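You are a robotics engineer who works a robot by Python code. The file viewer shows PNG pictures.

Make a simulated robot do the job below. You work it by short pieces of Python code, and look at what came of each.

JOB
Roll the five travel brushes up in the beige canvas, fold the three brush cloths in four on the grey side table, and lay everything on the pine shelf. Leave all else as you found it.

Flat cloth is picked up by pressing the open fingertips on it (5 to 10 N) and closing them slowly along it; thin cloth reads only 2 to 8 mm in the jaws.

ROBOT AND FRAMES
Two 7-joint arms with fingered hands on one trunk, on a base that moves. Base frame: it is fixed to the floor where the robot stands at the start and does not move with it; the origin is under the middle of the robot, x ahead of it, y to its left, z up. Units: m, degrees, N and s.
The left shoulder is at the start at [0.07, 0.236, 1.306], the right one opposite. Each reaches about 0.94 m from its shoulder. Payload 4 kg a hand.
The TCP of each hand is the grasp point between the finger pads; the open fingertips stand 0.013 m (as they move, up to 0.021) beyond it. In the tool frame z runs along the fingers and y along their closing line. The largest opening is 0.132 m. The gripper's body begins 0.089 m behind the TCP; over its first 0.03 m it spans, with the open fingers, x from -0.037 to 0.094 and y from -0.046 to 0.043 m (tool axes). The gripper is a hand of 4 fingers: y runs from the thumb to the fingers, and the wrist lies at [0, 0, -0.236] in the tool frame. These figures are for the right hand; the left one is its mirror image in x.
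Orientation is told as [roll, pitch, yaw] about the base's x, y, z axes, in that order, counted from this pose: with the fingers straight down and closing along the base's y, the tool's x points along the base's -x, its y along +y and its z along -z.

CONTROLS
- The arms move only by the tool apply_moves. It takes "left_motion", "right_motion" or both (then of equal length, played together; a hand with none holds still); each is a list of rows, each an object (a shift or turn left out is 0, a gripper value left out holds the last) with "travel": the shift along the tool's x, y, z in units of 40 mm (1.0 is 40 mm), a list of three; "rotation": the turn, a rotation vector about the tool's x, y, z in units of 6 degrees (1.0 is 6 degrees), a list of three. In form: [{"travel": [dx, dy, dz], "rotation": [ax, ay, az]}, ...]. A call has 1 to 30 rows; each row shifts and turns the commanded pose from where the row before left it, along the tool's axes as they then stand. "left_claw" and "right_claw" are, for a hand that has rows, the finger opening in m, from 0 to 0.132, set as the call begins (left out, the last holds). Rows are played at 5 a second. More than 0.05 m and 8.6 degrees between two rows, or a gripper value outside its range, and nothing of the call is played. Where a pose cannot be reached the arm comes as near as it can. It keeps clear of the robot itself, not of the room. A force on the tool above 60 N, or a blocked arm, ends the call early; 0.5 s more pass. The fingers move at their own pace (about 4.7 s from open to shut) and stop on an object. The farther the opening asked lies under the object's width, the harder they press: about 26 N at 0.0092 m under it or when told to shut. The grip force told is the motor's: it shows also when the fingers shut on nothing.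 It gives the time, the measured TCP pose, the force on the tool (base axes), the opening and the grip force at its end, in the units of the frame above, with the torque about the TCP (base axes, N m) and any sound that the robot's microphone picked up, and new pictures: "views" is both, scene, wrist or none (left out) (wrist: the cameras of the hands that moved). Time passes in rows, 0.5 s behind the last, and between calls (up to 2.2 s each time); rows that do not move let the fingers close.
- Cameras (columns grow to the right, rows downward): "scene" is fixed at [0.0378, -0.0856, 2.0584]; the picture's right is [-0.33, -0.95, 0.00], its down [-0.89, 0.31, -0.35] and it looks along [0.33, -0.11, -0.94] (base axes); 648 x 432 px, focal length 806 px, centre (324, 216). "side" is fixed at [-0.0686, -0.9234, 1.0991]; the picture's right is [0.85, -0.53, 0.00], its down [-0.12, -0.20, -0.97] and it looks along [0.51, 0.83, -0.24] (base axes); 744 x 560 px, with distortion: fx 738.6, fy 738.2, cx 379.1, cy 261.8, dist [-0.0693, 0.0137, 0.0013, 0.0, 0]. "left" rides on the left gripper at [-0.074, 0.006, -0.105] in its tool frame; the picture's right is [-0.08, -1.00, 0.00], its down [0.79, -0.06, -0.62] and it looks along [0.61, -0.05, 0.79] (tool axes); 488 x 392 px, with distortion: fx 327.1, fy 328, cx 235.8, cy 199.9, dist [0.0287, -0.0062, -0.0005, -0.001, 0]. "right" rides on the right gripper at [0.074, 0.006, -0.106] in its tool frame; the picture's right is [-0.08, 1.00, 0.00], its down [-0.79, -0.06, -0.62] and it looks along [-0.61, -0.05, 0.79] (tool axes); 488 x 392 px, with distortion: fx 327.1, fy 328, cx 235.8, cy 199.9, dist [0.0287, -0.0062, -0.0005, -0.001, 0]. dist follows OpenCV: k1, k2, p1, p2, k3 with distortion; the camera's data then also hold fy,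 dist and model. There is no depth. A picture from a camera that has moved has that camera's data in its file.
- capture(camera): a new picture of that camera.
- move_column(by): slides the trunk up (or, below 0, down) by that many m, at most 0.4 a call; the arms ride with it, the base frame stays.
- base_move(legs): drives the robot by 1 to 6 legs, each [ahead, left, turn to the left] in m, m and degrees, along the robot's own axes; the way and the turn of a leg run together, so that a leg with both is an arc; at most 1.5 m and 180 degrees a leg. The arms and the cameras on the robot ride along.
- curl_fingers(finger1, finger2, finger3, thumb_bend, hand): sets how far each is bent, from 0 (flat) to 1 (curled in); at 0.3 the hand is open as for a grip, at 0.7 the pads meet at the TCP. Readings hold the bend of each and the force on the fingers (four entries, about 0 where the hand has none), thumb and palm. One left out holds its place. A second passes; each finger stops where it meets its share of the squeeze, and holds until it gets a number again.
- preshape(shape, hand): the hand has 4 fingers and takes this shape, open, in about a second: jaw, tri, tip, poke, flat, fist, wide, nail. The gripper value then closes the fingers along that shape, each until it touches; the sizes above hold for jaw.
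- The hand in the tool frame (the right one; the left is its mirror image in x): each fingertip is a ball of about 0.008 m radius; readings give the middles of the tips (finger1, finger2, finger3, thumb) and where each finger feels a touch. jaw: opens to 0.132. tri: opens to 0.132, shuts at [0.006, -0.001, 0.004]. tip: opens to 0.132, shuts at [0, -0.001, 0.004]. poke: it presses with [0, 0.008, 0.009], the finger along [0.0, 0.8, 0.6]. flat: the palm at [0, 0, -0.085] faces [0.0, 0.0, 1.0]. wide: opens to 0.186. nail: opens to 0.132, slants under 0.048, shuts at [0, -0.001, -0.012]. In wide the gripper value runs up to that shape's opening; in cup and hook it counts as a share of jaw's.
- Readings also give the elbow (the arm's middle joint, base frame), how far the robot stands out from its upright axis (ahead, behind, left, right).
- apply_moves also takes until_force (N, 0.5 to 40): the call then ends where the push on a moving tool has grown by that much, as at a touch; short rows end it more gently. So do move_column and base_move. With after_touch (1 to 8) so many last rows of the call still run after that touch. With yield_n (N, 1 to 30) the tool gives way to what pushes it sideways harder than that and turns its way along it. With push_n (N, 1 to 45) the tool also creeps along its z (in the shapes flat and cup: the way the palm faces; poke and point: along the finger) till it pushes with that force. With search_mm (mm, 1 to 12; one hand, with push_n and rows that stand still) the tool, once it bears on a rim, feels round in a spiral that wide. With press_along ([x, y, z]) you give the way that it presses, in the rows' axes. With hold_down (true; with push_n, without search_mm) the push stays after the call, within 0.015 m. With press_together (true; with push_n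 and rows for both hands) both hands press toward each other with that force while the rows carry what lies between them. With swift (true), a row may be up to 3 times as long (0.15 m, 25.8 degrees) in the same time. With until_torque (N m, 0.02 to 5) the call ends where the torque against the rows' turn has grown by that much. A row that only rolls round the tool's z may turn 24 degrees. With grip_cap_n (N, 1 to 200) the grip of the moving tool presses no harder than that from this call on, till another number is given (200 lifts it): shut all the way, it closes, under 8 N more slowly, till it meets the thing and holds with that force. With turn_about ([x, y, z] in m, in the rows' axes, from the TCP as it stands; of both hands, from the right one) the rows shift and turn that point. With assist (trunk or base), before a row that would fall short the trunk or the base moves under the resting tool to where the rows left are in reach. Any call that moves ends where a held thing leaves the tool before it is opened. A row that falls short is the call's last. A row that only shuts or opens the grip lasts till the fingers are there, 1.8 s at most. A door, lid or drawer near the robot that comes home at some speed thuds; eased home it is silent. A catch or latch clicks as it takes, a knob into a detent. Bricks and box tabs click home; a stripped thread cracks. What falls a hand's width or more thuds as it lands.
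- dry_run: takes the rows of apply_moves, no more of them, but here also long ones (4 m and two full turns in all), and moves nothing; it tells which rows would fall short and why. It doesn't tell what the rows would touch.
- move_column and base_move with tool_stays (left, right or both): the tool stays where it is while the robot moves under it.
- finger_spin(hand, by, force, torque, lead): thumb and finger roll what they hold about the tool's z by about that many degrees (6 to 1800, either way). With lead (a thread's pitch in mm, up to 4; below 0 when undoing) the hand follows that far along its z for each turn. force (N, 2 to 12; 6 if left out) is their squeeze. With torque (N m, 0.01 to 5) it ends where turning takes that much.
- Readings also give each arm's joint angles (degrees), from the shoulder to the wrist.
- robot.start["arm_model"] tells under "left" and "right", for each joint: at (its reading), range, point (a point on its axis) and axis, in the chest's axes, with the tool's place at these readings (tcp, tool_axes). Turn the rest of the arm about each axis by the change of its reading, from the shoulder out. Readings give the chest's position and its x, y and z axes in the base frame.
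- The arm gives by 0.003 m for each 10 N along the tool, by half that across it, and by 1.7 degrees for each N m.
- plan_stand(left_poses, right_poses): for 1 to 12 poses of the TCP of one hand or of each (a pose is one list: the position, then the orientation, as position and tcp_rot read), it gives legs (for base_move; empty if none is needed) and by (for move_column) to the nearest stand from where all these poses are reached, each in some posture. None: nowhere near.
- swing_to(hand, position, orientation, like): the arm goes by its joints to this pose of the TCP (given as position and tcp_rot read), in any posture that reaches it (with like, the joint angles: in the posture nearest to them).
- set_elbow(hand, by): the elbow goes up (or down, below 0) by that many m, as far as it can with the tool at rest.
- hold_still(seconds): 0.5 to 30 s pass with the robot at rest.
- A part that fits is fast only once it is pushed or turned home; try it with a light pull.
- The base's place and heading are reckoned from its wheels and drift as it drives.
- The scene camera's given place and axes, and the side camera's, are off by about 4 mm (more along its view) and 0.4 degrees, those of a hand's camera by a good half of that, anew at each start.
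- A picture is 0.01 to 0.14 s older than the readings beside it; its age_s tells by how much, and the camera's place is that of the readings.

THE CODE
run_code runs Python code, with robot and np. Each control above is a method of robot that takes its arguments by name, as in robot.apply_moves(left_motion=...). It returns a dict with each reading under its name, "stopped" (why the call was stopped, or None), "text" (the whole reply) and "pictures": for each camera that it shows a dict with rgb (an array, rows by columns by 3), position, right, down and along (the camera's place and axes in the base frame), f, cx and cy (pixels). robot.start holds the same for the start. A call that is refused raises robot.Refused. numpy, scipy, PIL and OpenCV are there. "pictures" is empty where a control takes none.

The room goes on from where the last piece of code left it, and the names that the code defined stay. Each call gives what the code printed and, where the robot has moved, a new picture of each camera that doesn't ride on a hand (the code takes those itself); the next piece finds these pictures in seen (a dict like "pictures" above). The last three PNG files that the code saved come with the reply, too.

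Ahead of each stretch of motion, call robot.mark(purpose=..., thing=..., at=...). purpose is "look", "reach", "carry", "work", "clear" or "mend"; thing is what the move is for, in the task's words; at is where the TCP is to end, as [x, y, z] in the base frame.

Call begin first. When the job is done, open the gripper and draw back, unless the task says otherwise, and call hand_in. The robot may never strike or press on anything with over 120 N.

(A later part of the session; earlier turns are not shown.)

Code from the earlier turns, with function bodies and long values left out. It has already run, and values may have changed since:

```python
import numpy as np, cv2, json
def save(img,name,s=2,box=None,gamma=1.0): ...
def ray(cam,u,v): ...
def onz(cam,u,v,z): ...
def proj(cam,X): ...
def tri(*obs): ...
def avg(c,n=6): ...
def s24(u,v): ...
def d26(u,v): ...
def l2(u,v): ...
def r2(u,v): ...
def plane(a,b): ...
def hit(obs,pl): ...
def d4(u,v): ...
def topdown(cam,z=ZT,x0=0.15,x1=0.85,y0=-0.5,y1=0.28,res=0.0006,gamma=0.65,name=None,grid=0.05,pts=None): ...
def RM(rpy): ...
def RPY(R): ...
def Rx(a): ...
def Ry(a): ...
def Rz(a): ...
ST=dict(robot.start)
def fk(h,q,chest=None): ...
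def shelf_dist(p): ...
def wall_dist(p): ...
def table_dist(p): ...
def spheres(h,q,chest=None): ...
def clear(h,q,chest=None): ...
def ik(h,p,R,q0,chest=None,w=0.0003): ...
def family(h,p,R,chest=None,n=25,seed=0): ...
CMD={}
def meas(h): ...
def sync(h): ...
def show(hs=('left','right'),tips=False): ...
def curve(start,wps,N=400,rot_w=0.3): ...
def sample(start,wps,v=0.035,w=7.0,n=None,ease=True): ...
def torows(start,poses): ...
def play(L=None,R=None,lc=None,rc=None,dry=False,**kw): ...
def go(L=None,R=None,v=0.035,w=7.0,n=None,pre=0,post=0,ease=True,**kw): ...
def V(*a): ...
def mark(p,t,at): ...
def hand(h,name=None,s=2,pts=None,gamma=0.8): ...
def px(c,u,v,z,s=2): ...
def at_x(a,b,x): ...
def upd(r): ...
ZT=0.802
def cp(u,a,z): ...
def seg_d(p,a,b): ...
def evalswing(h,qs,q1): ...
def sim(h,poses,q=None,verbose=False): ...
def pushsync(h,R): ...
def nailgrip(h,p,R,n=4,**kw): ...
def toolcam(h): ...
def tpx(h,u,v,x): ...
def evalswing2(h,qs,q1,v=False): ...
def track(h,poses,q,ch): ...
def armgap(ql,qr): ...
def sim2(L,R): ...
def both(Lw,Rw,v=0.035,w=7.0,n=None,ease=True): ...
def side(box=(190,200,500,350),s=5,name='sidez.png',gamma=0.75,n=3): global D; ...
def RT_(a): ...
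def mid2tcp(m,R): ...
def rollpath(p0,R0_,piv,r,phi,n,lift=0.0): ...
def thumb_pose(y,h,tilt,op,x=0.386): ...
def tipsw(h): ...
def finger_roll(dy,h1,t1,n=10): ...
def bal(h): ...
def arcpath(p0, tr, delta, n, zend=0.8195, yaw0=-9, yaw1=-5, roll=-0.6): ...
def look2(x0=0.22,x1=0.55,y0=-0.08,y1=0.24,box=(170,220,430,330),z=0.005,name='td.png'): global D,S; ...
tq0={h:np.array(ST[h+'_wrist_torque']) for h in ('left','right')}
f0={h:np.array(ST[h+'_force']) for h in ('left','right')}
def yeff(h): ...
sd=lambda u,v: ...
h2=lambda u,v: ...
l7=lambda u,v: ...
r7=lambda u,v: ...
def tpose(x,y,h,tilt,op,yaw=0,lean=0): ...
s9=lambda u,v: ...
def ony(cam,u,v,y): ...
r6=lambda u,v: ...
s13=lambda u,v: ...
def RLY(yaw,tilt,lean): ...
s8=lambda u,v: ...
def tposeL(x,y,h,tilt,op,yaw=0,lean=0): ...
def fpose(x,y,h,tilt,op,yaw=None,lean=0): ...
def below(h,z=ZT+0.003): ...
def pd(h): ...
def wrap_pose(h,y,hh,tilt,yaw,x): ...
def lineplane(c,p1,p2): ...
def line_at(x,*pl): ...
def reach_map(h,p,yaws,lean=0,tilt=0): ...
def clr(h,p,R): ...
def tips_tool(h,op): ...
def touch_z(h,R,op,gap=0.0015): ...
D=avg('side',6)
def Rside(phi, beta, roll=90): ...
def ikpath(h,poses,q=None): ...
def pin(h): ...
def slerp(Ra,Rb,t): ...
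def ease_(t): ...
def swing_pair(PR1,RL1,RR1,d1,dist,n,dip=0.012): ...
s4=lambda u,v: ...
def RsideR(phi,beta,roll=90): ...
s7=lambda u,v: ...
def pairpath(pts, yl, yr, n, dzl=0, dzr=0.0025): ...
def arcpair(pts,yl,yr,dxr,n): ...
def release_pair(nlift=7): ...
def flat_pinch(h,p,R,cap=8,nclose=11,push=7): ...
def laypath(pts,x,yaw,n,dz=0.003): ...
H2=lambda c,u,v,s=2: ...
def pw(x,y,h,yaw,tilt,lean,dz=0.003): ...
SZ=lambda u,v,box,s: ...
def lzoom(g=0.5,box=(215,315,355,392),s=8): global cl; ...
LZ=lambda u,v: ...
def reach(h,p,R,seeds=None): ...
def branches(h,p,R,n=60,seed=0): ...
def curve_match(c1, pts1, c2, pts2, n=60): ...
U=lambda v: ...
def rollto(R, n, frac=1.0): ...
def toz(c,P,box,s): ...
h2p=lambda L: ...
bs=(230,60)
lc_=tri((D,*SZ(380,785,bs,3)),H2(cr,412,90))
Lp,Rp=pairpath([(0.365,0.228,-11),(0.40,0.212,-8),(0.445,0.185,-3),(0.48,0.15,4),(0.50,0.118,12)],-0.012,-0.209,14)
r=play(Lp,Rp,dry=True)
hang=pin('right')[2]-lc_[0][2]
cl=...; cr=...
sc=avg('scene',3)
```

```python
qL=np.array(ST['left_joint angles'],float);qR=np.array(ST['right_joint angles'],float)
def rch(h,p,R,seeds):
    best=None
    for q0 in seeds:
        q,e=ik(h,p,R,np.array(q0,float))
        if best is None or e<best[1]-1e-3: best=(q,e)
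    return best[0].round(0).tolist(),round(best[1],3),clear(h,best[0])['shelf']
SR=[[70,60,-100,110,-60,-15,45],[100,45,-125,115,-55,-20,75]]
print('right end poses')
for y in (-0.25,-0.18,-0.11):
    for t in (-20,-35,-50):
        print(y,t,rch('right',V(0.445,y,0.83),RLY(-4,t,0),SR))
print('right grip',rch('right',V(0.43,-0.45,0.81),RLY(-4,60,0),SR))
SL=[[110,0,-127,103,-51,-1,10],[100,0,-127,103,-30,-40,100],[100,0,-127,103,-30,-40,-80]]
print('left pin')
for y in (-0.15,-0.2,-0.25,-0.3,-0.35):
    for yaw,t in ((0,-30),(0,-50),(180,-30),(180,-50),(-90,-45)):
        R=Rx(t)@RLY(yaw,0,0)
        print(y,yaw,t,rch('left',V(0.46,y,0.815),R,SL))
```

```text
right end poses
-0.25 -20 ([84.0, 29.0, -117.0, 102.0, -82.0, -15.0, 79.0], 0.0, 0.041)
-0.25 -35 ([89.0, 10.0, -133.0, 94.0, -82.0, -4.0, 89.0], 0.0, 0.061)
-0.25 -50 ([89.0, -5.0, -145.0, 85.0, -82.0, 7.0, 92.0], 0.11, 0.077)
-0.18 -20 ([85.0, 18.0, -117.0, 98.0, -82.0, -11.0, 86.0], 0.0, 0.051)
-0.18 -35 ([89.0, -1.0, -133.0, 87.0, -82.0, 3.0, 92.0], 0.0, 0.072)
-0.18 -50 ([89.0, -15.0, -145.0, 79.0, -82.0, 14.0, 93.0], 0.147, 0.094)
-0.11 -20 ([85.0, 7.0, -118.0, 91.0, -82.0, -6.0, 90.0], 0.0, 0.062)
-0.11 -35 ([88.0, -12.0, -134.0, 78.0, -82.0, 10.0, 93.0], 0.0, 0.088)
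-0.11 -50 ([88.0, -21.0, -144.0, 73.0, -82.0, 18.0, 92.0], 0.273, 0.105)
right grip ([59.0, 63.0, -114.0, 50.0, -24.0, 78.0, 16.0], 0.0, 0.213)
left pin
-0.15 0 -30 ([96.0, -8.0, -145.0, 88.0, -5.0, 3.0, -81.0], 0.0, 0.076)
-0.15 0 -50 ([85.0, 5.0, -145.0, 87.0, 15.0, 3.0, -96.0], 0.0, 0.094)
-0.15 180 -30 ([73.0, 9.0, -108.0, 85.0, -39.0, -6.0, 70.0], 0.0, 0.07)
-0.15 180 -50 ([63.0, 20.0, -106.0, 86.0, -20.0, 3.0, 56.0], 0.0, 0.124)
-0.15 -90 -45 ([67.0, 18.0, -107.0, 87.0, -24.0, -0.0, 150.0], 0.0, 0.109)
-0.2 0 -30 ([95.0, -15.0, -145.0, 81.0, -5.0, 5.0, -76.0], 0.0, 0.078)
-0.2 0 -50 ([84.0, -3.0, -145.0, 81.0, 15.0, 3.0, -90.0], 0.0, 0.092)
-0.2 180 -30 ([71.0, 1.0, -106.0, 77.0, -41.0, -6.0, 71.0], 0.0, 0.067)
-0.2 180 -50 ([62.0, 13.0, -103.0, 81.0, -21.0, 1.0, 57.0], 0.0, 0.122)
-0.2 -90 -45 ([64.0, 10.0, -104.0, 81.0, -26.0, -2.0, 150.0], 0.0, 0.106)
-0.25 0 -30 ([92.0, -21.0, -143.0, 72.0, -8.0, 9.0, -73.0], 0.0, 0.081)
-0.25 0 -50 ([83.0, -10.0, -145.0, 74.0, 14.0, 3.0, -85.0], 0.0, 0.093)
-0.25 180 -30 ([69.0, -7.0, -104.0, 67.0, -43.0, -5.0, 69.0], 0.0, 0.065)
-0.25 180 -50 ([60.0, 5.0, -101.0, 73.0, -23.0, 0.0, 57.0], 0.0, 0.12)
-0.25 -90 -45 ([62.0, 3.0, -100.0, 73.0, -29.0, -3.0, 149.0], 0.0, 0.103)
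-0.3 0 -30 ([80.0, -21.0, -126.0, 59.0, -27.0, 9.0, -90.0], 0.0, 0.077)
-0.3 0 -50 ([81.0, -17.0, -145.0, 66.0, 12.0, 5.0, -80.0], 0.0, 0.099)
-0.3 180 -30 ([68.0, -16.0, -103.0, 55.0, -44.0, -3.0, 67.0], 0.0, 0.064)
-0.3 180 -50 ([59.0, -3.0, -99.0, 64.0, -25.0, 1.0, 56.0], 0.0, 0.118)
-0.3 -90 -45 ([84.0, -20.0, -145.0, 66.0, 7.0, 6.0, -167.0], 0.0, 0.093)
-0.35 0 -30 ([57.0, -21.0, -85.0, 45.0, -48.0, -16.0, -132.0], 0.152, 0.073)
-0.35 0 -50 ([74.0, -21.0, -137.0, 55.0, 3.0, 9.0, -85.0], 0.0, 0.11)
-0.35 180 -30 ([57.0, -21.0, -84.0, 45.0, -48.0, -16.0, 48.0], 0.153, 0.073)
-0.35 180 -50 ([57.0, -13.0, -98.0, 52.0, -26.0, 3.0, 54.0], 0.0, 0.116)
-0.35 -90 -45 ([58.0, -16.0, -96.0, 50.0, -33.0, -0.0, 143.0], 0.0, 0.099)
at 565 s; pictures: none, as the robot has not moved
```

```python
Lp,Rp=arcpair([(0.492,0.114,17),(0.472,0.10,22),(0.448,0.075,27),(0.428,0.046,31),(0.416,0.023,33)],-0.001,-0.195,-0.015,12)
q=sim('right',Rp,verbose=True)
sim2(Lp,Rp)
r=play(Lp,Rp,dry=True)
```

```text
[ 0.497 -0.208  0.925] [ 105.   41. -125.  119.  -59.  -14.  -17.] 0.0 {'shelf': 0.059, 'wall': 0.265, 'table': 0.182}
[ 0.491 -0.207  0.922] [ 105.   42. -126.  121.  -58.  -18.  -16.] 0.0 {'shelf': 0.074, 'wall': 0.275, 'table': 0.178}
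[ 0.481 -0.205  0.916] [ 104.   42. -127.  124.  -57.  -24.  -14.] 0.0 {'shelf': 0.095, 'wall': 0.291, 'table': 0.171}
[ 0.469 -0.204  0.909] [ 103.   43. -128.  127.  -57.  -30.  -12.] 0.0 {'shelf': 0.116, 'wall': 0.308, 'table': 0.162}
[ 0.457 -0.203  0.9  ] [ 101.   43. -129.  130.  -56.  -36.  -11.] 0.0 {'shelf': 0.128, 'wall': 0.324, 'table': 0.151}
[ 0.446 -0.202  0.891] [  99.   42. -130.  131.  -54.  -41.  -10.] 0.0 {'shelf': 0.14, 'wall': 0.338, 'table': 0.14}
[ 0.436 -0.2    0.88 ] [  96.   42. -131.  132.  -53.  -47.  -10.] 0.0 {'shelf': 0.151, 'wall': 0.351, 'table': 0.128}
[ 0.427 -0.199  0.869] [  94.   41. -133.  133.  -51.  -52.  -10.] 0.0 {'shelf': 0.156, 'wall': 0.359, 'table': 0.116}
[ 0.418 -0.198  0.858] [  91.   41. -134.  133.  -48.  -57.  -12.] 0.0 {'shelf': 0.157, 'wall': 0.358, 'table': 0.103}
[ 0.409 -0.197  0.846] [  89.   40. -136.  133.  -44.  -61.  -14.] 0.0 {'shelf': 0.155, 'wall': 0.358, 'table': 0.09}
[ 0.402 -0.196  0.836] [  87.   39. -138.  132.  -39.  -64.  -17.] 0.0 {'shelf': 0.152, 'wall': 0.356, 'table': 0.079}
[ 0.399 -0.195  0.83 ] [  87.   39. -140.  132.  -36.  -66.  -19.] 0.0 {'shelf': 0.149, 'wall': 0.355, 'table': 0.073}
sim right end q [  87.   39. -140.  132.  -36.  -66.  -19.] err 0.0 {'shelf': 0.059, 'wall': 0.265, 'table': 0.073}
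gap 0.081 shelf 0.059 table 0.07 err 0.0 [  95.  -18. -139.  113.  -63.  -39.   43.] [  87.   39. -140.  132.  -36.  -66.  -19.]
every row is in reach
left fingertips at the last pose, as now bent (base frame): [[0.417, 0.022, 0.827], [0.411, -0.002, 0.816], [0.418, -0.024, 0.827], [0.418, -0.001, 0.828]]
right fingertips at the last pose, as now bent (base frame): [[0.402, -0.218, 0.827], [0.397, -0.195, 0.82], [0.404, -0.172, 0.829], [0.407, -0.195, 0.831]]
at 565 s; pictures: scene, side
```

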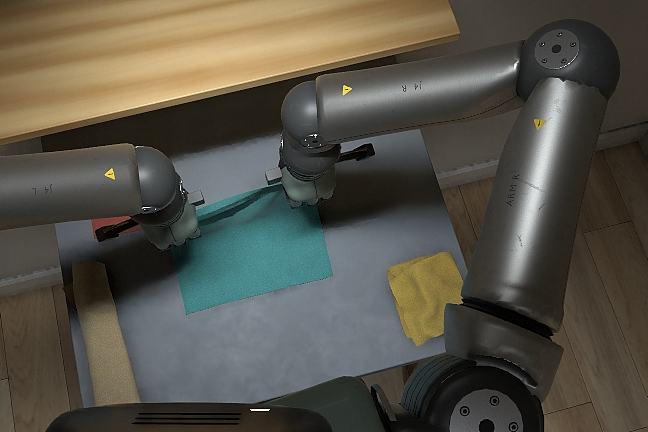

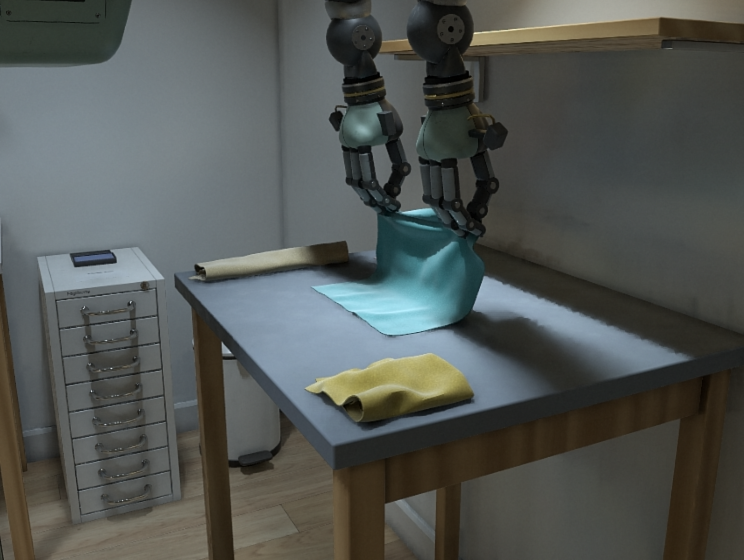

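```python
mark('work','teal brush cloth: first fold',list(Rp[-1][0]))
play(Lp,Rp)
show();print(pd('left'),pd('right'))
cr=hand('right','r.png',gamma=0.6)
cl=hand('left','l.png',gamma=0.6)
side((270,220,540,380),5,gamma=0.6,n=1)
```

```text
t 568.3 stopped None chest z 1.3054
left [0.4134, -0.0016, 0.8284] [-32.9, 0.2, 90.1] F [-1.1, 0.2, -1.2] open 0.0 grip 8.2 ff [0.0, 0.0, 0.0, 0.0, 0.0, 0.0] q [88.4, -10.4, -131.8, 112.8, -72.0, -44.4, 39.1] cmd-meas [-0.4  0.6 -0.6] {'shelf': 0.145, 'wall': 0.344, 'table': 0.072}
right [0.3988, -0.1948, 0.8302] [-32.9, 0.1, 89.8] F [0.3, 0.0, -0.4] open 0.0 grip 7.9 ff [0.0, 0.1, 0.1, 0.0, 0.0, 0.0] q [77.1, 46.5, -127.0, 131.8, -40.0, -67.9, -26.9] cmd-meas [ 0.2 -0.2  0.1] {'shelf': 0.17, 'wall': 0.389, 'table': 0.074}
0.0138 0.0148
at 568 s; pictures: scene, side, r.png, l.png, sidez.png
```

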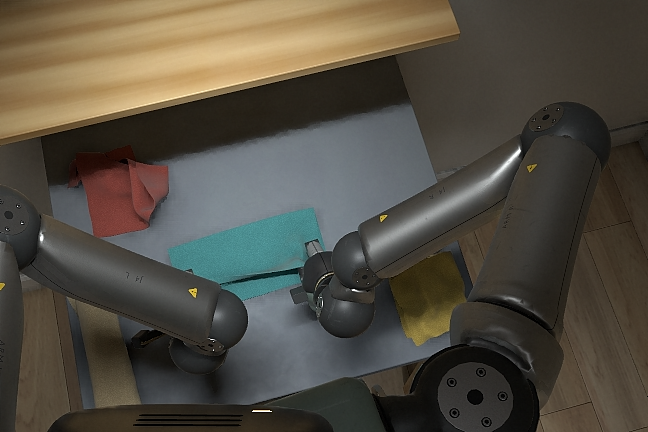

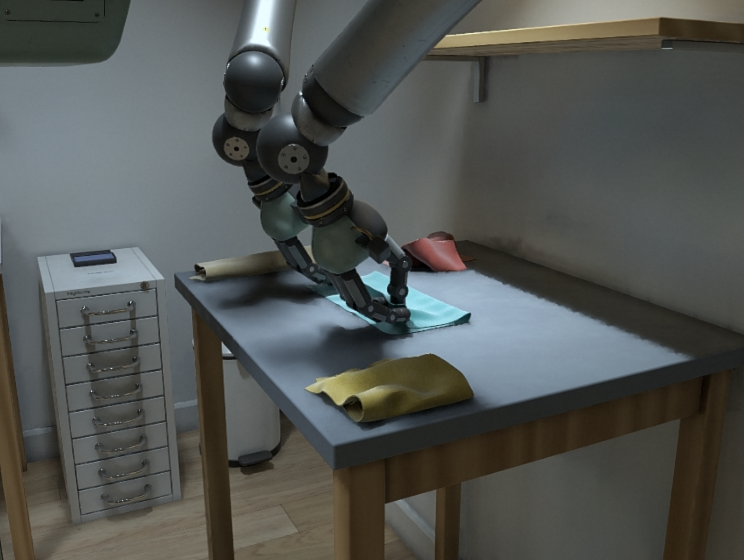

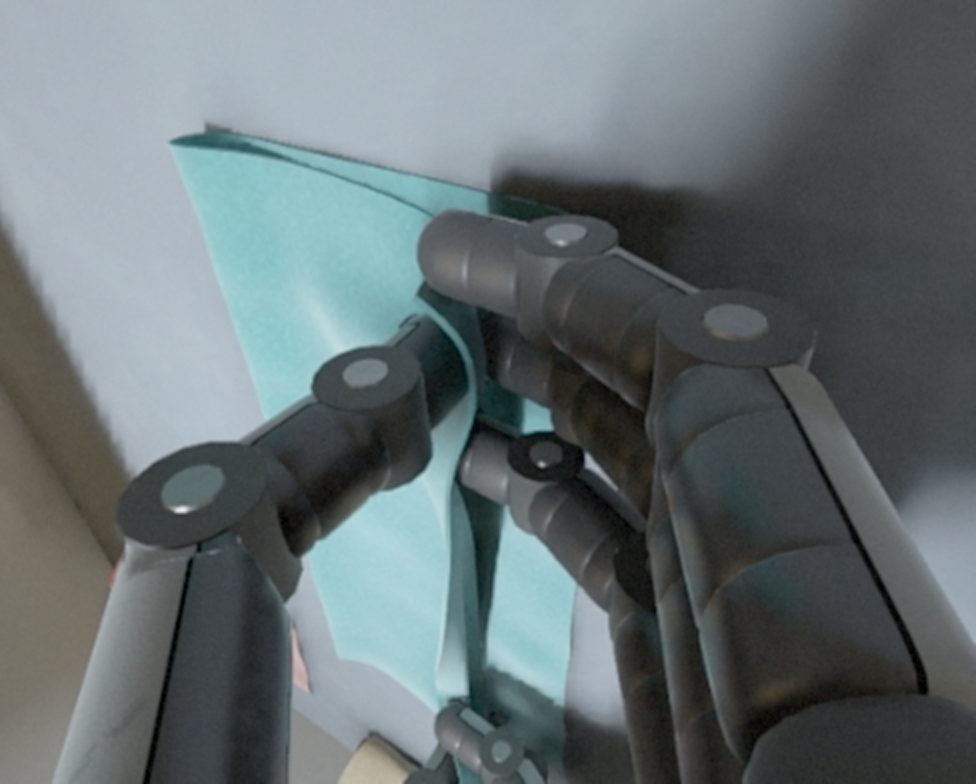

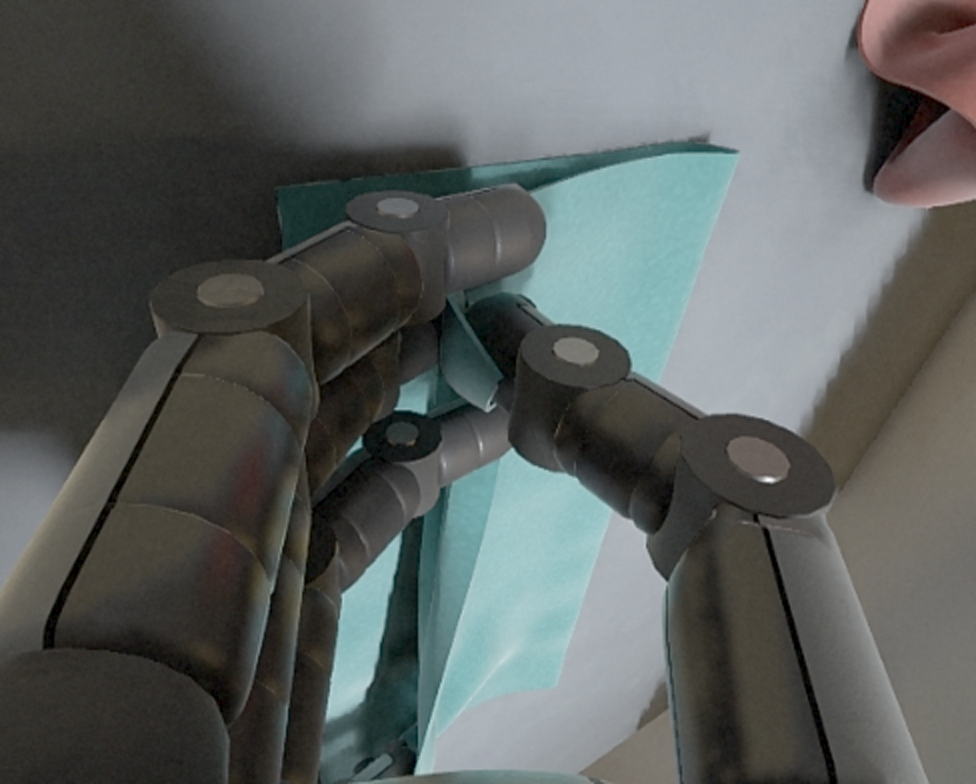

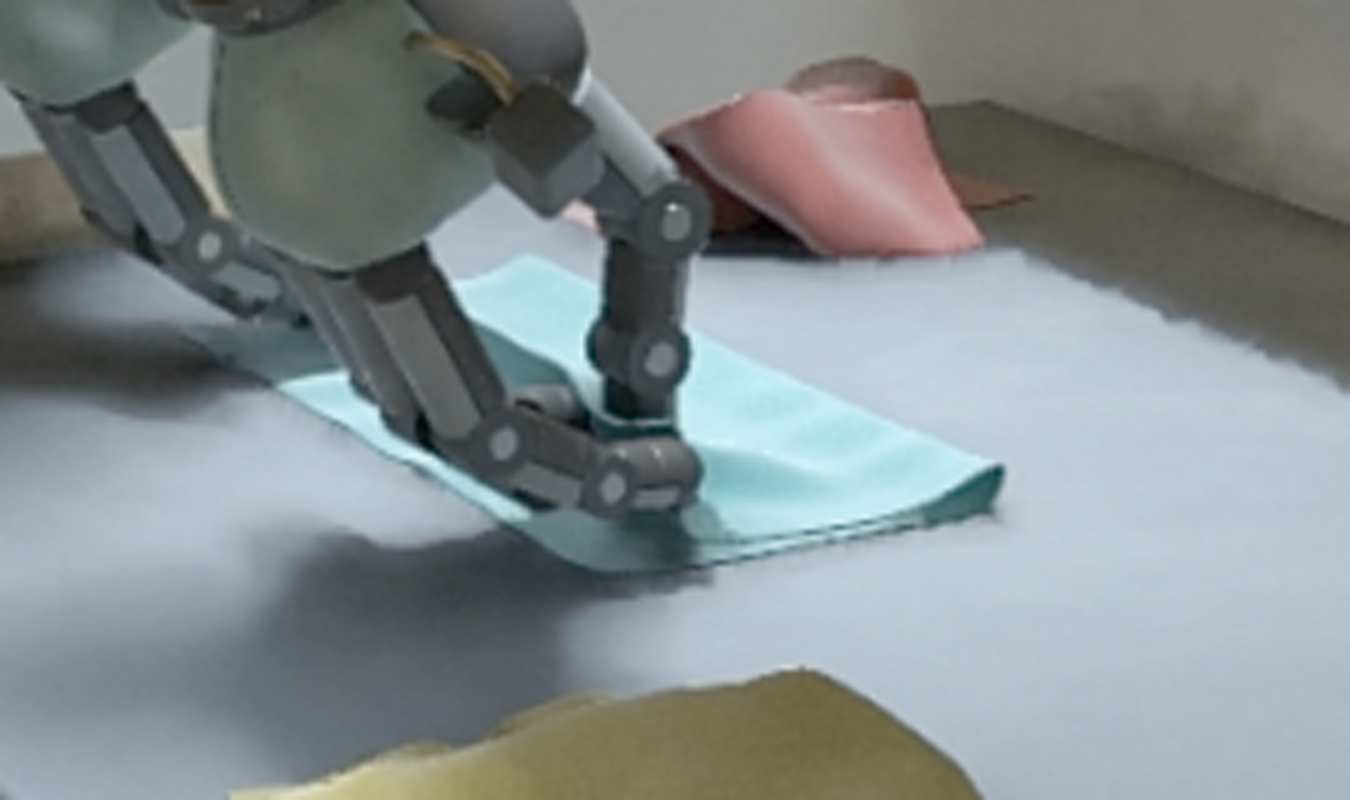

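```python
print('L fold',px(cl,738,152,0.814),'L near',px(cl,277,187,0.803),'R fold',px(cr,171,143,0.814))
wl=px(cl,738,152,0.814)[0]-px(cl,277,187,0.803)[0];wr=px(cr,171,143,0.814)[0]-0.380;print(wl,wr)
if 0.110<wl<0.125 and 0.110<wr<0.125:
    o=release_pair()
    mark('clear','teal brush cloth',list(o['right'][-1][0]))
    play(o['left'],o['right'],lc=0.028,rc=0.028)
    show()
    cr=hand('right','r.png',gamma=0.6)
    cl=hand('left','l.png',gamma=0.6)
    side((270,220,540,380),5,gamma=0.6,n=1)
```

```text
L fold [0.4971 0.0261 0.814 ] L near [0.3865 0.0284 0.803 ] R fold [ 0.4975 -0.2223  0.814 ]
0.11059999999999998 0.1175
t 570.4 stopped None chest z 1.3054
left [0.3953, -0.0017, 0.8383] [-33.0, 0.2, 90.1] F [-0.8, 0.9, -1.4] open 0.0285 grip 0.1 ff [0.0, 0.0, 0.0, 0.1, 0.1, 0.1] q [88.5, -12.3, -130.8, 115.8, -76.9, -44.1, 45.5] cmd-meas [-0.3  0.7 -0.5] {'shelf': 0.148, 'wall': 0.347, 'table': 0.082}
right [0.3811, -0.195, 0.8406] [-32.9, 0.0, 89.8] F [0.4, -0.3, -0.3] open 0.0282 grip 0.0 ff [0.0, 0.0, 0.0, 0.0, 0.0, 0.1] q [73.7, 47.5, -122.2, 135.0, -49.8, -70.6, -20.0] cmd-meas [-0.1  0.  -0.3] {'shelf': 0.175, 'wall': 0.396, 'table': 0.085}
at 570 s; pictures: scene, side, r.png, l.png, sidez.png
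```

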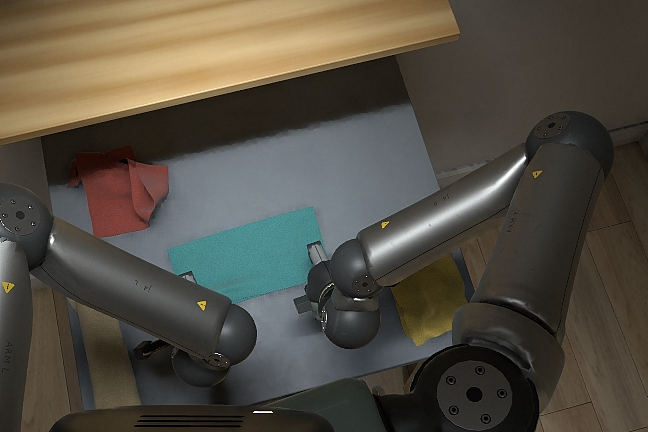

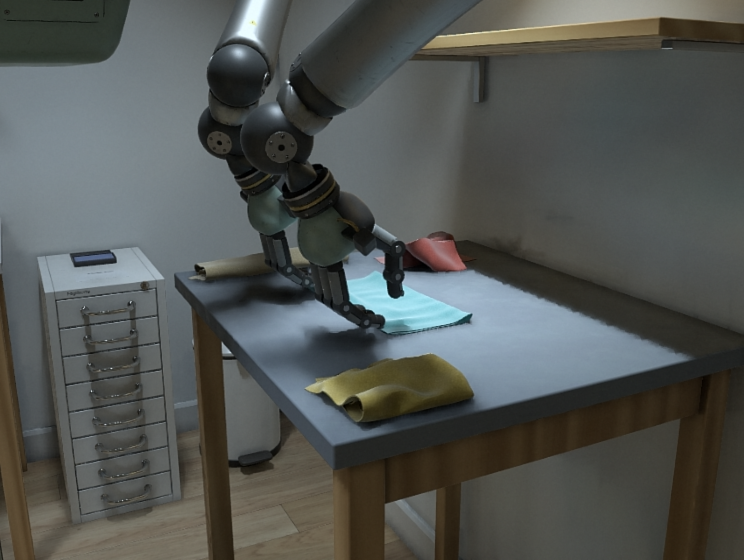

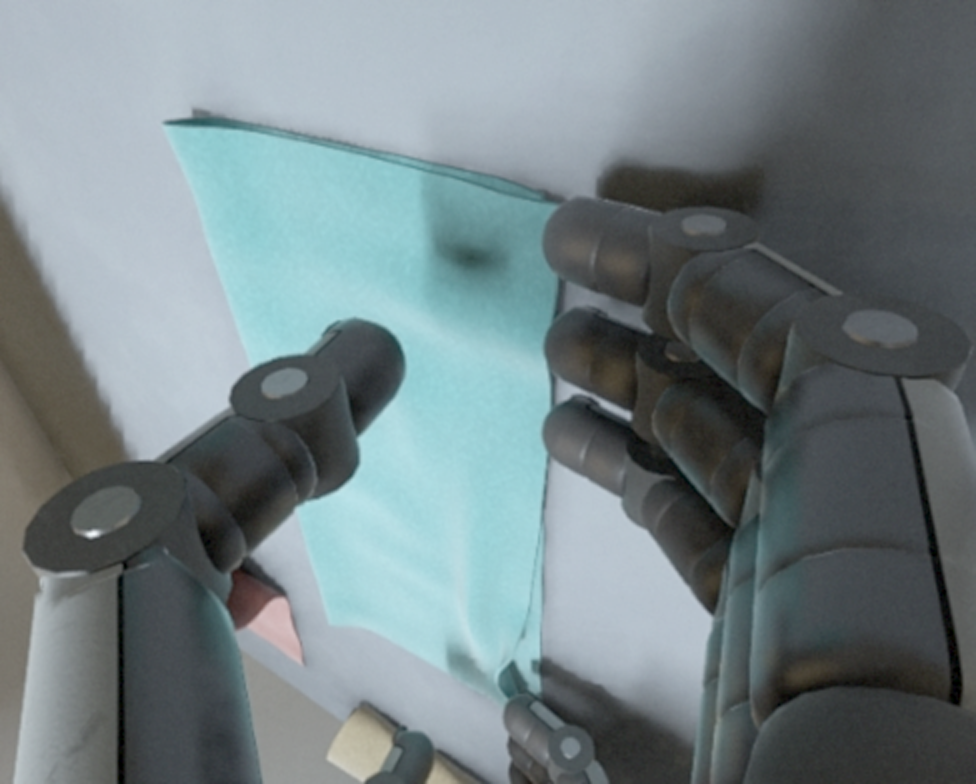

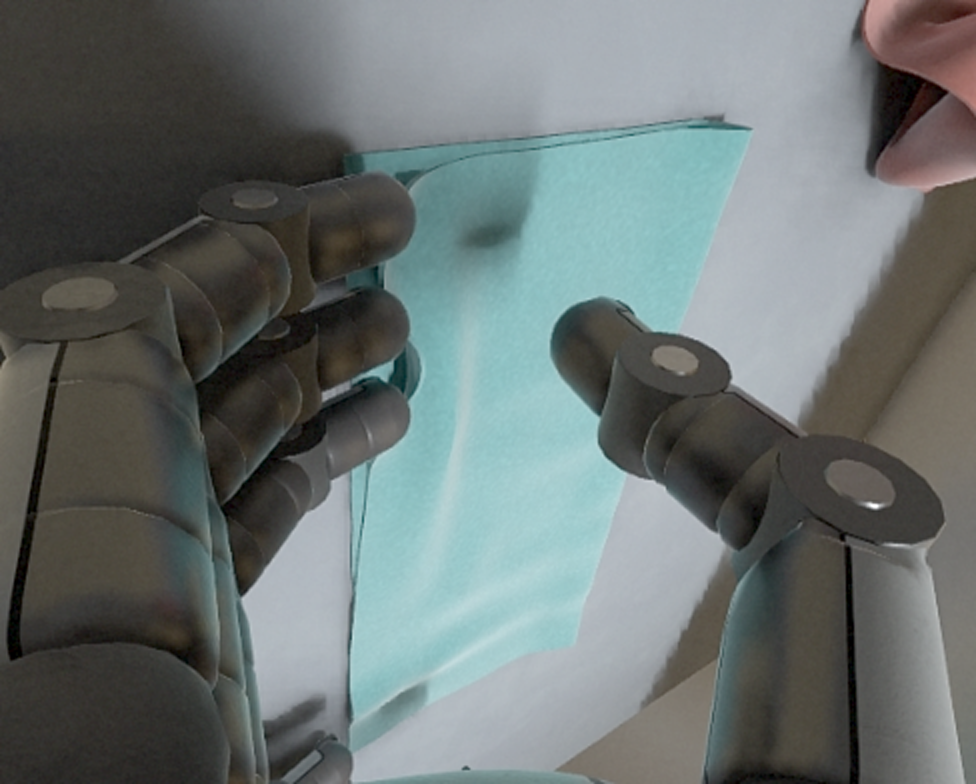

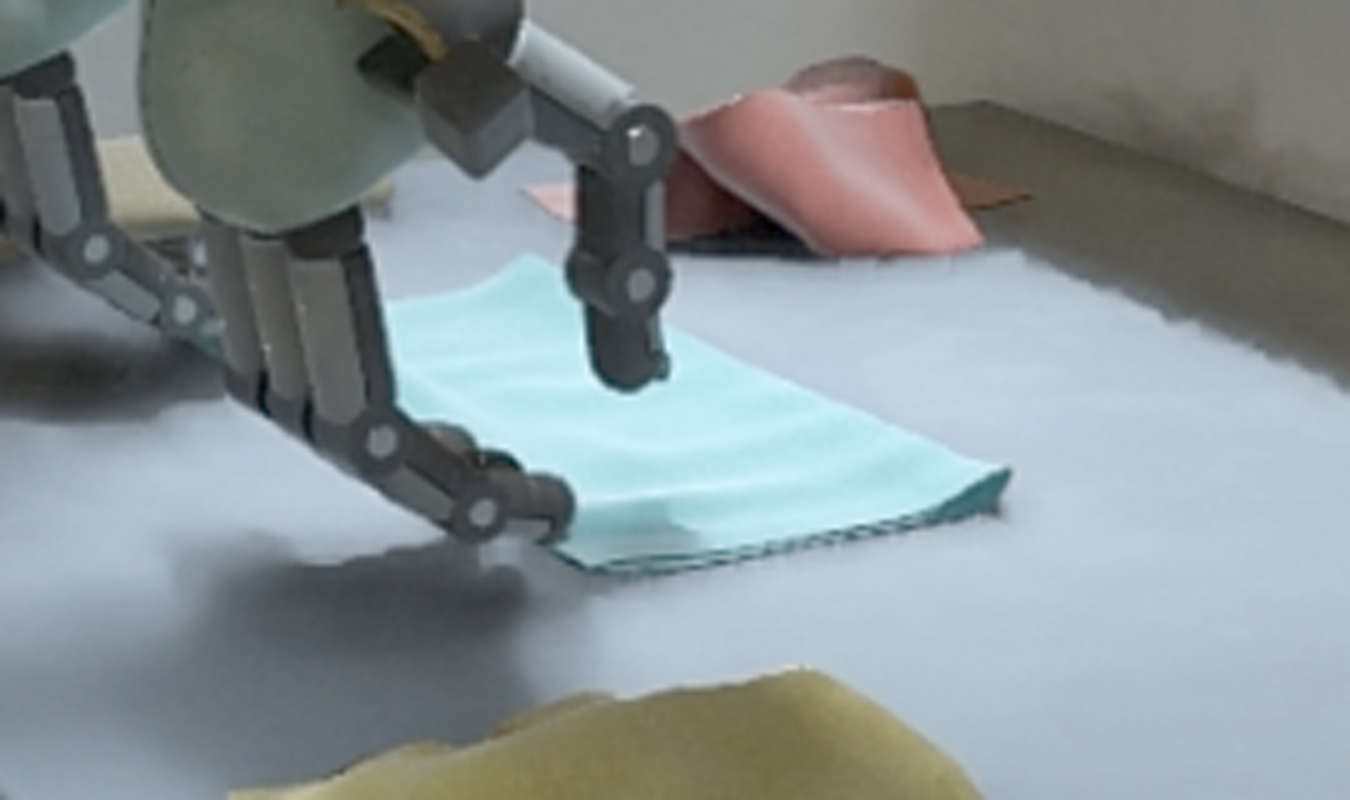

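```python
def pinpose(cx,cy,hh,yaw,tilt,op=0.062):
    f=V(-0.023,op/2+0.008,0.0055);t=V(0,-(op/2+0.0095),0.004)
    l=U(t-f);z=V(0,0,1);z=U(z-l*(l@z));A=np.stack([l,np.cross(z,l),z],1)   # tool-frame triad
    Bm=np.stack([V(1,0,0),np.cross(V(0,0,-1),V(1,0,0)),V(0,0,-1)],1)
    R=Rz(yaw)@Rx(tilt)@Bm@A.T
    return V(cx,cy,ZT+hh)-R@((f+t)/2),R
ph,Rp_=pinpose(0.443,-0.092,0.04,-2.5,-42)
pe,Re=pinpose(0.445,-0.345,0.0105,-4.2,-42)
print(RPY(Rp_),[(pe+Re@V(*c)-[0,0,ZT]).round(3) for c in ((-0.094,0.043,-0.089),(-0.094,-0.02,-0.089),(-0.094,0.03,-0.119))])
p,R=CMD['left']
Lw=[(p+V(-0.014,0,0.012),R),(V(0.39,-0.03,0.88),slerp(R,Rp_,0.45)),(ph,Rp_)]
RG=RLY(-4.2,58,0)
p2,R2_=CMD['right']
Rw=[(p2+V(-0.004,-0.012,0.025),Rx(5)@R2_),(V(0.40,-0.32,0.915),RLY(55,0,0)@np.eye(3) if False else Rx(24)@RLY(55,0,14)),(V(0.425,-0.47,0.89),Rx(45)@RLY(15,0,3)),(V(0.435,-0.525,0.84),RG)]
Lp,Rp=both(Lw,Rw,n=19)
sim2(Lp,Rp)
r=play(Lp,Rp,dry=True)
q=sim('left',Lp+sample(Lp[-1],[pinpose(0.443,-0.092,0.0105,-2.5,-42),(pe,Re)],n=10))
r=play(L=Lp+sample(Lp[-1],[pinpose(0.443,-0.092,0.0105,-2.5,-42),(pe,Re)],n=10),dry=True)
```

```text
[ 14.98583806  39.71943123 108.67685693] [array([ 0.39 , -0.227,  0.036]), array([ 0.451, -0.219,  0.024]), array([ 0.405, -0.206,  0.056])]
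gap 0.087 shelf 0.086 table 0.063 err 0.0 [  80.   23. -118.   98.  -21.    3.   -7.] [  60.   56. -123.   28.  -28.   94.   10.]
every row is in reach
left fingertips at the last pose, as now bent (base frame): [[0.419, -0.088, 0.84], [0.424, -0.104, 0.855], [0.43, -0.121, 0.87], [0.469, -0.096, 0.847]]
right fingertips at the last pose, as now bent (base frame): [[0.413, -0.507, 0.855], [0.436, -0.509, 0.855], [0.459, -0.511, 0.855], [0.434, -0.534, 0.818]]
sim left end q [  70.  -20. -115.   51.  -25.   11.   -2.] err 0.0 {'shelf': 0.086, 'wall': 0.277, 'table': 0.034}
every row is in reach
left fingertips at the last pose, as now bent (base frame): [[0.422, -0.34, 0.812], [0.427, -0.357, 0.827], [0.432, -0.374, 0.841], [0.472, -0.35, 0.819]]
at 570 s; pictures: scene, side
```

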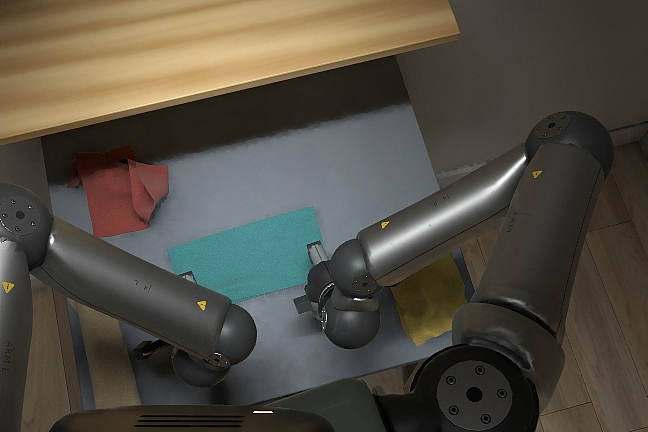

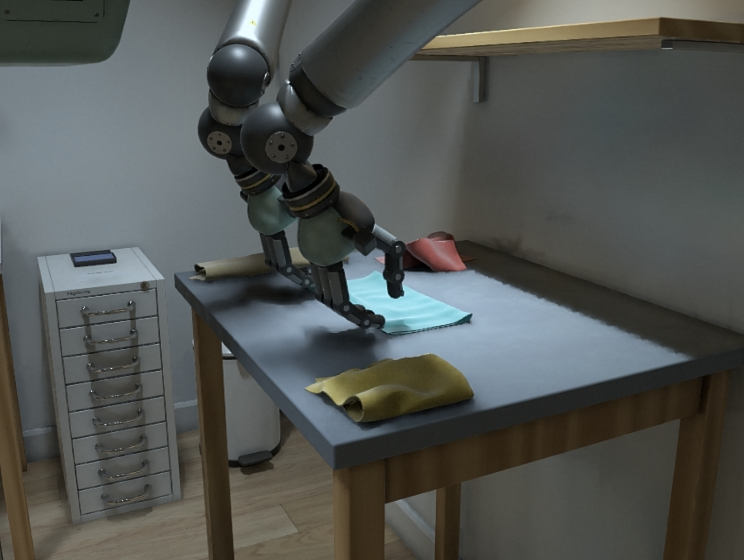

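```python
RG=RLY(-4.2,53,0)
Rw=[(p2+V(-0.004,-0.012,0.025),Rx(5)@R2_),(V(0.40,-0.32,0.915),Rx(24)@RLY(55,0,14)),(V(0.425,-0.465,0.89),Rx(42)@RLY(15,0,3)),(V(0.435,-0.52,0.84),RG)]
Lp,Rp=both(Lw,Rw,n=19)
# left: first rows with the narrow opening, so the opening fingers don't sweep the cloth
r=play(Lp,Rp,dry=True)
if 'every row is in reach' in r['text']:
    mark('reach','teal brush cloth: mid-line and end',list(ph))
    play(Lp[:4],Rp[:4])
    play(Lp[4:],Rp[4:],lc=0.062,rc=0.045)
    f0['left']=np.array(ST['left_force']);tq0['left']=np.array(ST['left_wrist_torque'])
    show(tips=True)
    cl=hand('left','l.png',gamma=0.6,pts=below('left'))
    sc=avg('scene',3);topdown(sc,0.804,0.33,0.58,-0.28,0.06,0.0003,name='td.png',grid=0.02,pts=below('left'))
    side((270,220,540,380),5,gamma=0.6,n=1)
```

```text
every row is in reach
left fingertips at the last pose, as now bent (base frame): [[0.419, -0.088, 0.84], [0.424, -0.104, 0.855], [0.43, -0.121, 0.87], [0.469, -0.096, 0.847]]
right fingertips at the last pose, as now bent (base frame): [[0.413, -0.501, 0.854], [0.436, -0.503, 0.854], [0.459, -0.504, 0.854], [0.434, -0.531, 0.819]]
t 575.9 stopped None chest z 1.3048
left [0.4458, -0.097, 0.8545] [14.9, 39.8, 108.8] F [0.2, 0.6, 0.3] open 0.0615 grip 0.1 ff [0.0, 0.1, 0.0, 0.0, 0.0, 0.0] q [79.9, 23.7, -117.4, 99.7, -20.8, 1.8, -6.7] cmd-meas [-0.5 -0.3 -1.5] {'shelf': 0.088, 'wall': 0.303, 'table': 0.066}
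   tips [[-0.0228, 0.0394, 0.0051], [0.0001, 0.0382, 0.005], [0.0236, 0.038, 0.0051], [0.0004, -0.0419, 0.0024]] bend [0.51, 0.51, 0.52, 0.51]
right [0.4349, -0.5199, 0.8393] [53.4, 0.1, -4.0] F [0.1, 0.4, -0.1] open 0.0447 grip 0.1 ff [0.0, 0.0, 0.0, 0.1, 0.1, 0.1] q [67.8, 60.0, -124.2, 38.5, -43.8, 83.4, -1.7] cmd-meas [ 0.1 -0.1  0.7] {'shelf': 0.201, 'wall': 0.28, 'table': 0.152}
   tips [[0.023, 0.0308, 0.0054], [0.0004, 0.0309, 0.0054], [-0.0228, 0.0298, 0.0059], [0.0001, -0.0322, 0.0036]] bend [0.56, 0.56, 0.57, 0.57]
at 576 s; pictures: scene, side, l.png, td.png, sidez.png
```

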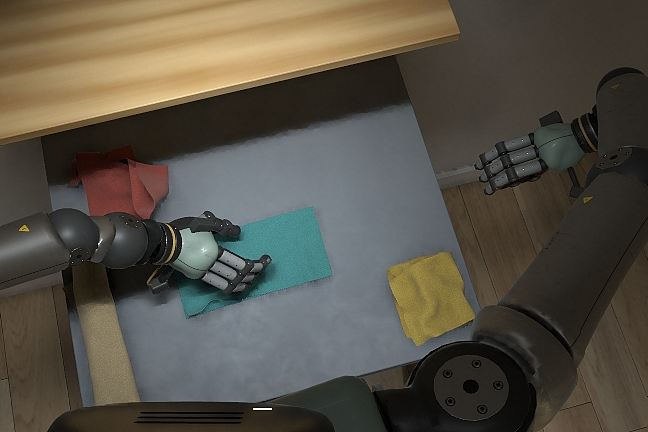

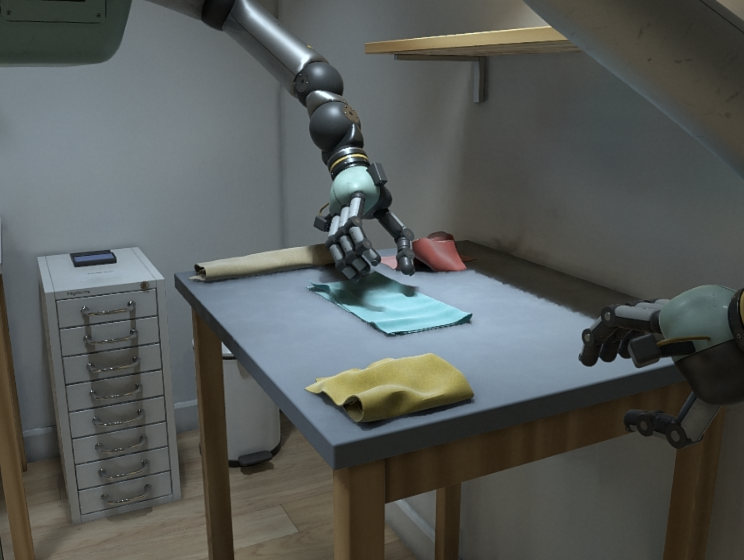

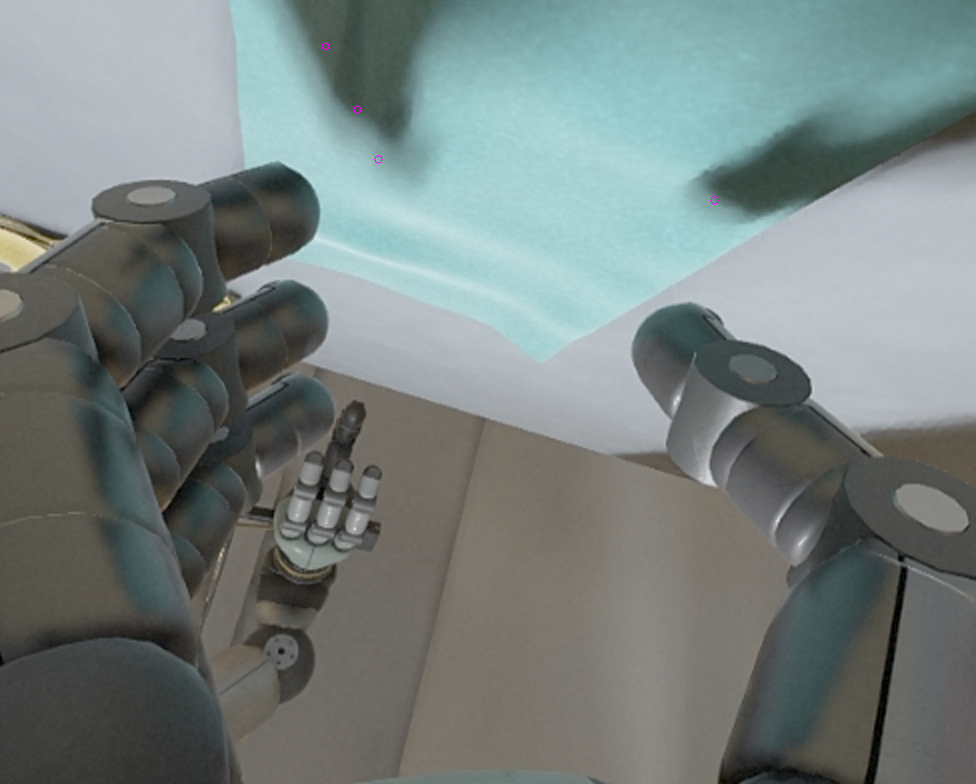

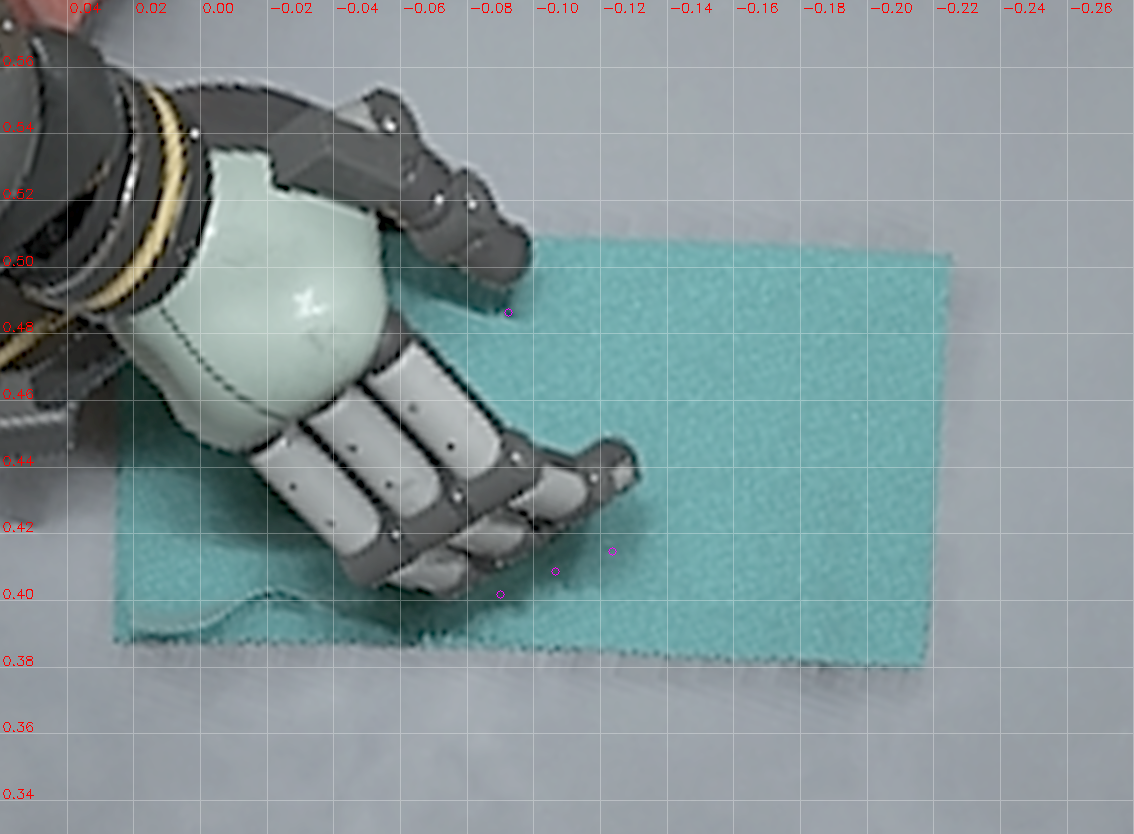

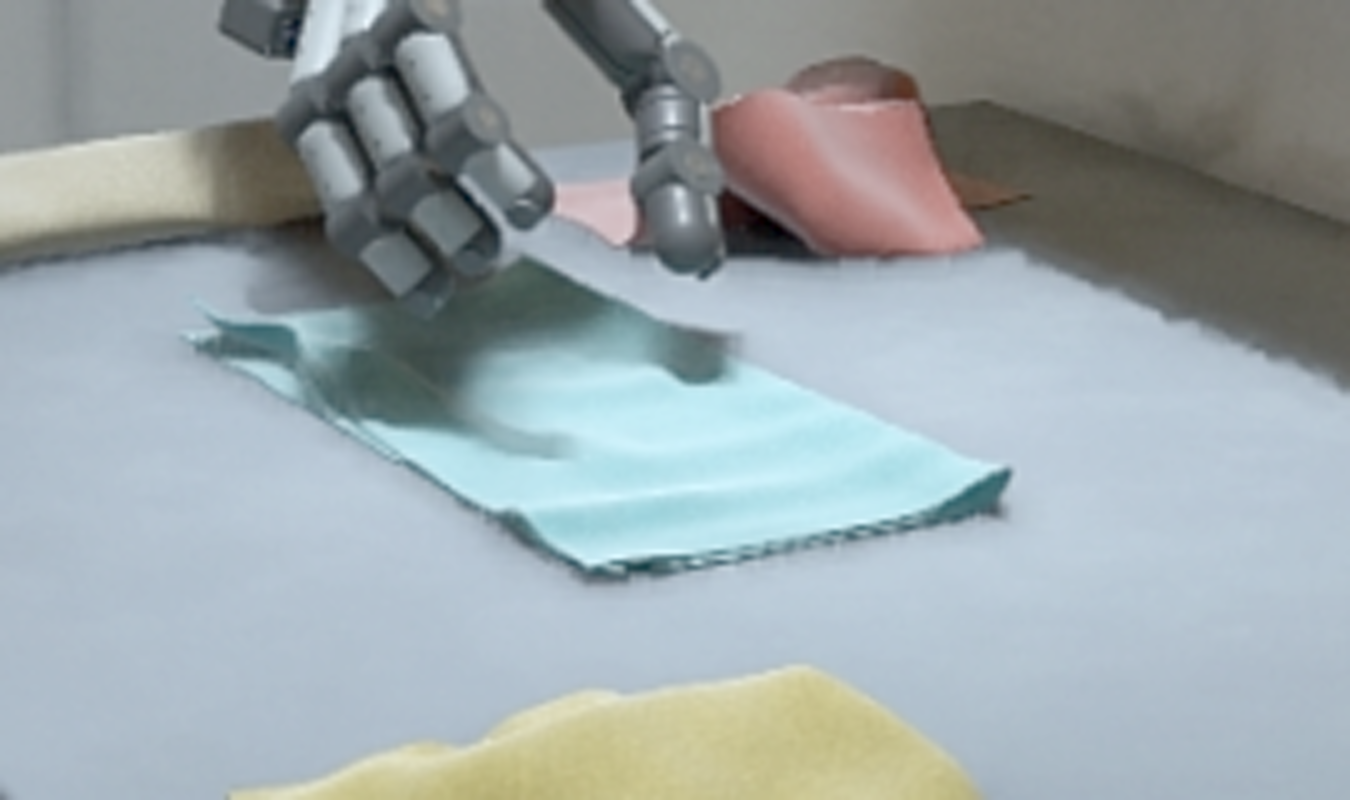

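```python
pp,Rpin=pinpose(0.444,-0.0965,0.0135,-4,-42)
DOWN=lambda R:[float(x) for x in R.T@V(0,0,-1)]
def xeff(h,c):
    dF=np.array(ST[h+'_force'])-f0[h];dT=np.array(ST[h+'_wrist_torque'])-tq0[h];p=meas(h)[0]
    Tc=dT+np.cross(p-c,dF)
    return (-Tc[1]/max(dF[2],1)).round(4),(Tc[0]/max(dF[2],1)).round(4),dF.round(1)
mark('reach','teal brush cloth: press its mid-line',list(pp))
go(L=[(pp,Rpin)],n=4)
print(ST['left_force'],tipsw('left'))
play(L=[CMD['left']]*5,push_n=4.5,press_along=DOWN(Rpin))
T=tipsw('left');print(T,xeff('left',(T[0]+T[3])/2+V(0,0,ZT-0.008)))
show(['left'])
side((270,220,540,380),5,gamma=0.6,n=1)
cl=hand('left','l.png',gamma=0.6)
```

```text
[0.9, 0.9, 0.0] [[ 0.4029 -0.0936  0.0149]
 [ 0.4093 -0.1102  0.0294]
 [ 0.4148 -0.1274  0.0444]
 [ 0.4874 -0.0985  0.0157]]
[[ 0.404  -0.0944  0.0108]
 [ 0.4103 -0.1109  0.0254]
 [ 0.4157 -0.1281  0.0405]
 [ 0.4871 -0.1     0.0122]] (np.float64(0.0369), np.float64(-0.0139), array([0.4, 1.5, 4.4]))
t 579.1 stopped None chest z 1.3049
left [0.4477, -0.1026, 0.8237] [14.6, 40.2, 107.0] F [0.6, 2.1, 4.7] open 0.0609 grip 0.0 ff [0.0, 0.0, 0.0, 0.0, 3.5, 0.0] q [76.5, 21.3, -118.3, 94.0, -19.0, 3.9, -10.6] cmd-meas [0. 0. 0.] {'shelf': 0.098, 'wall': 0.298, 'table': 0.035}
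at 579 s; pictures: scene, side, sidez.png, l.png
```

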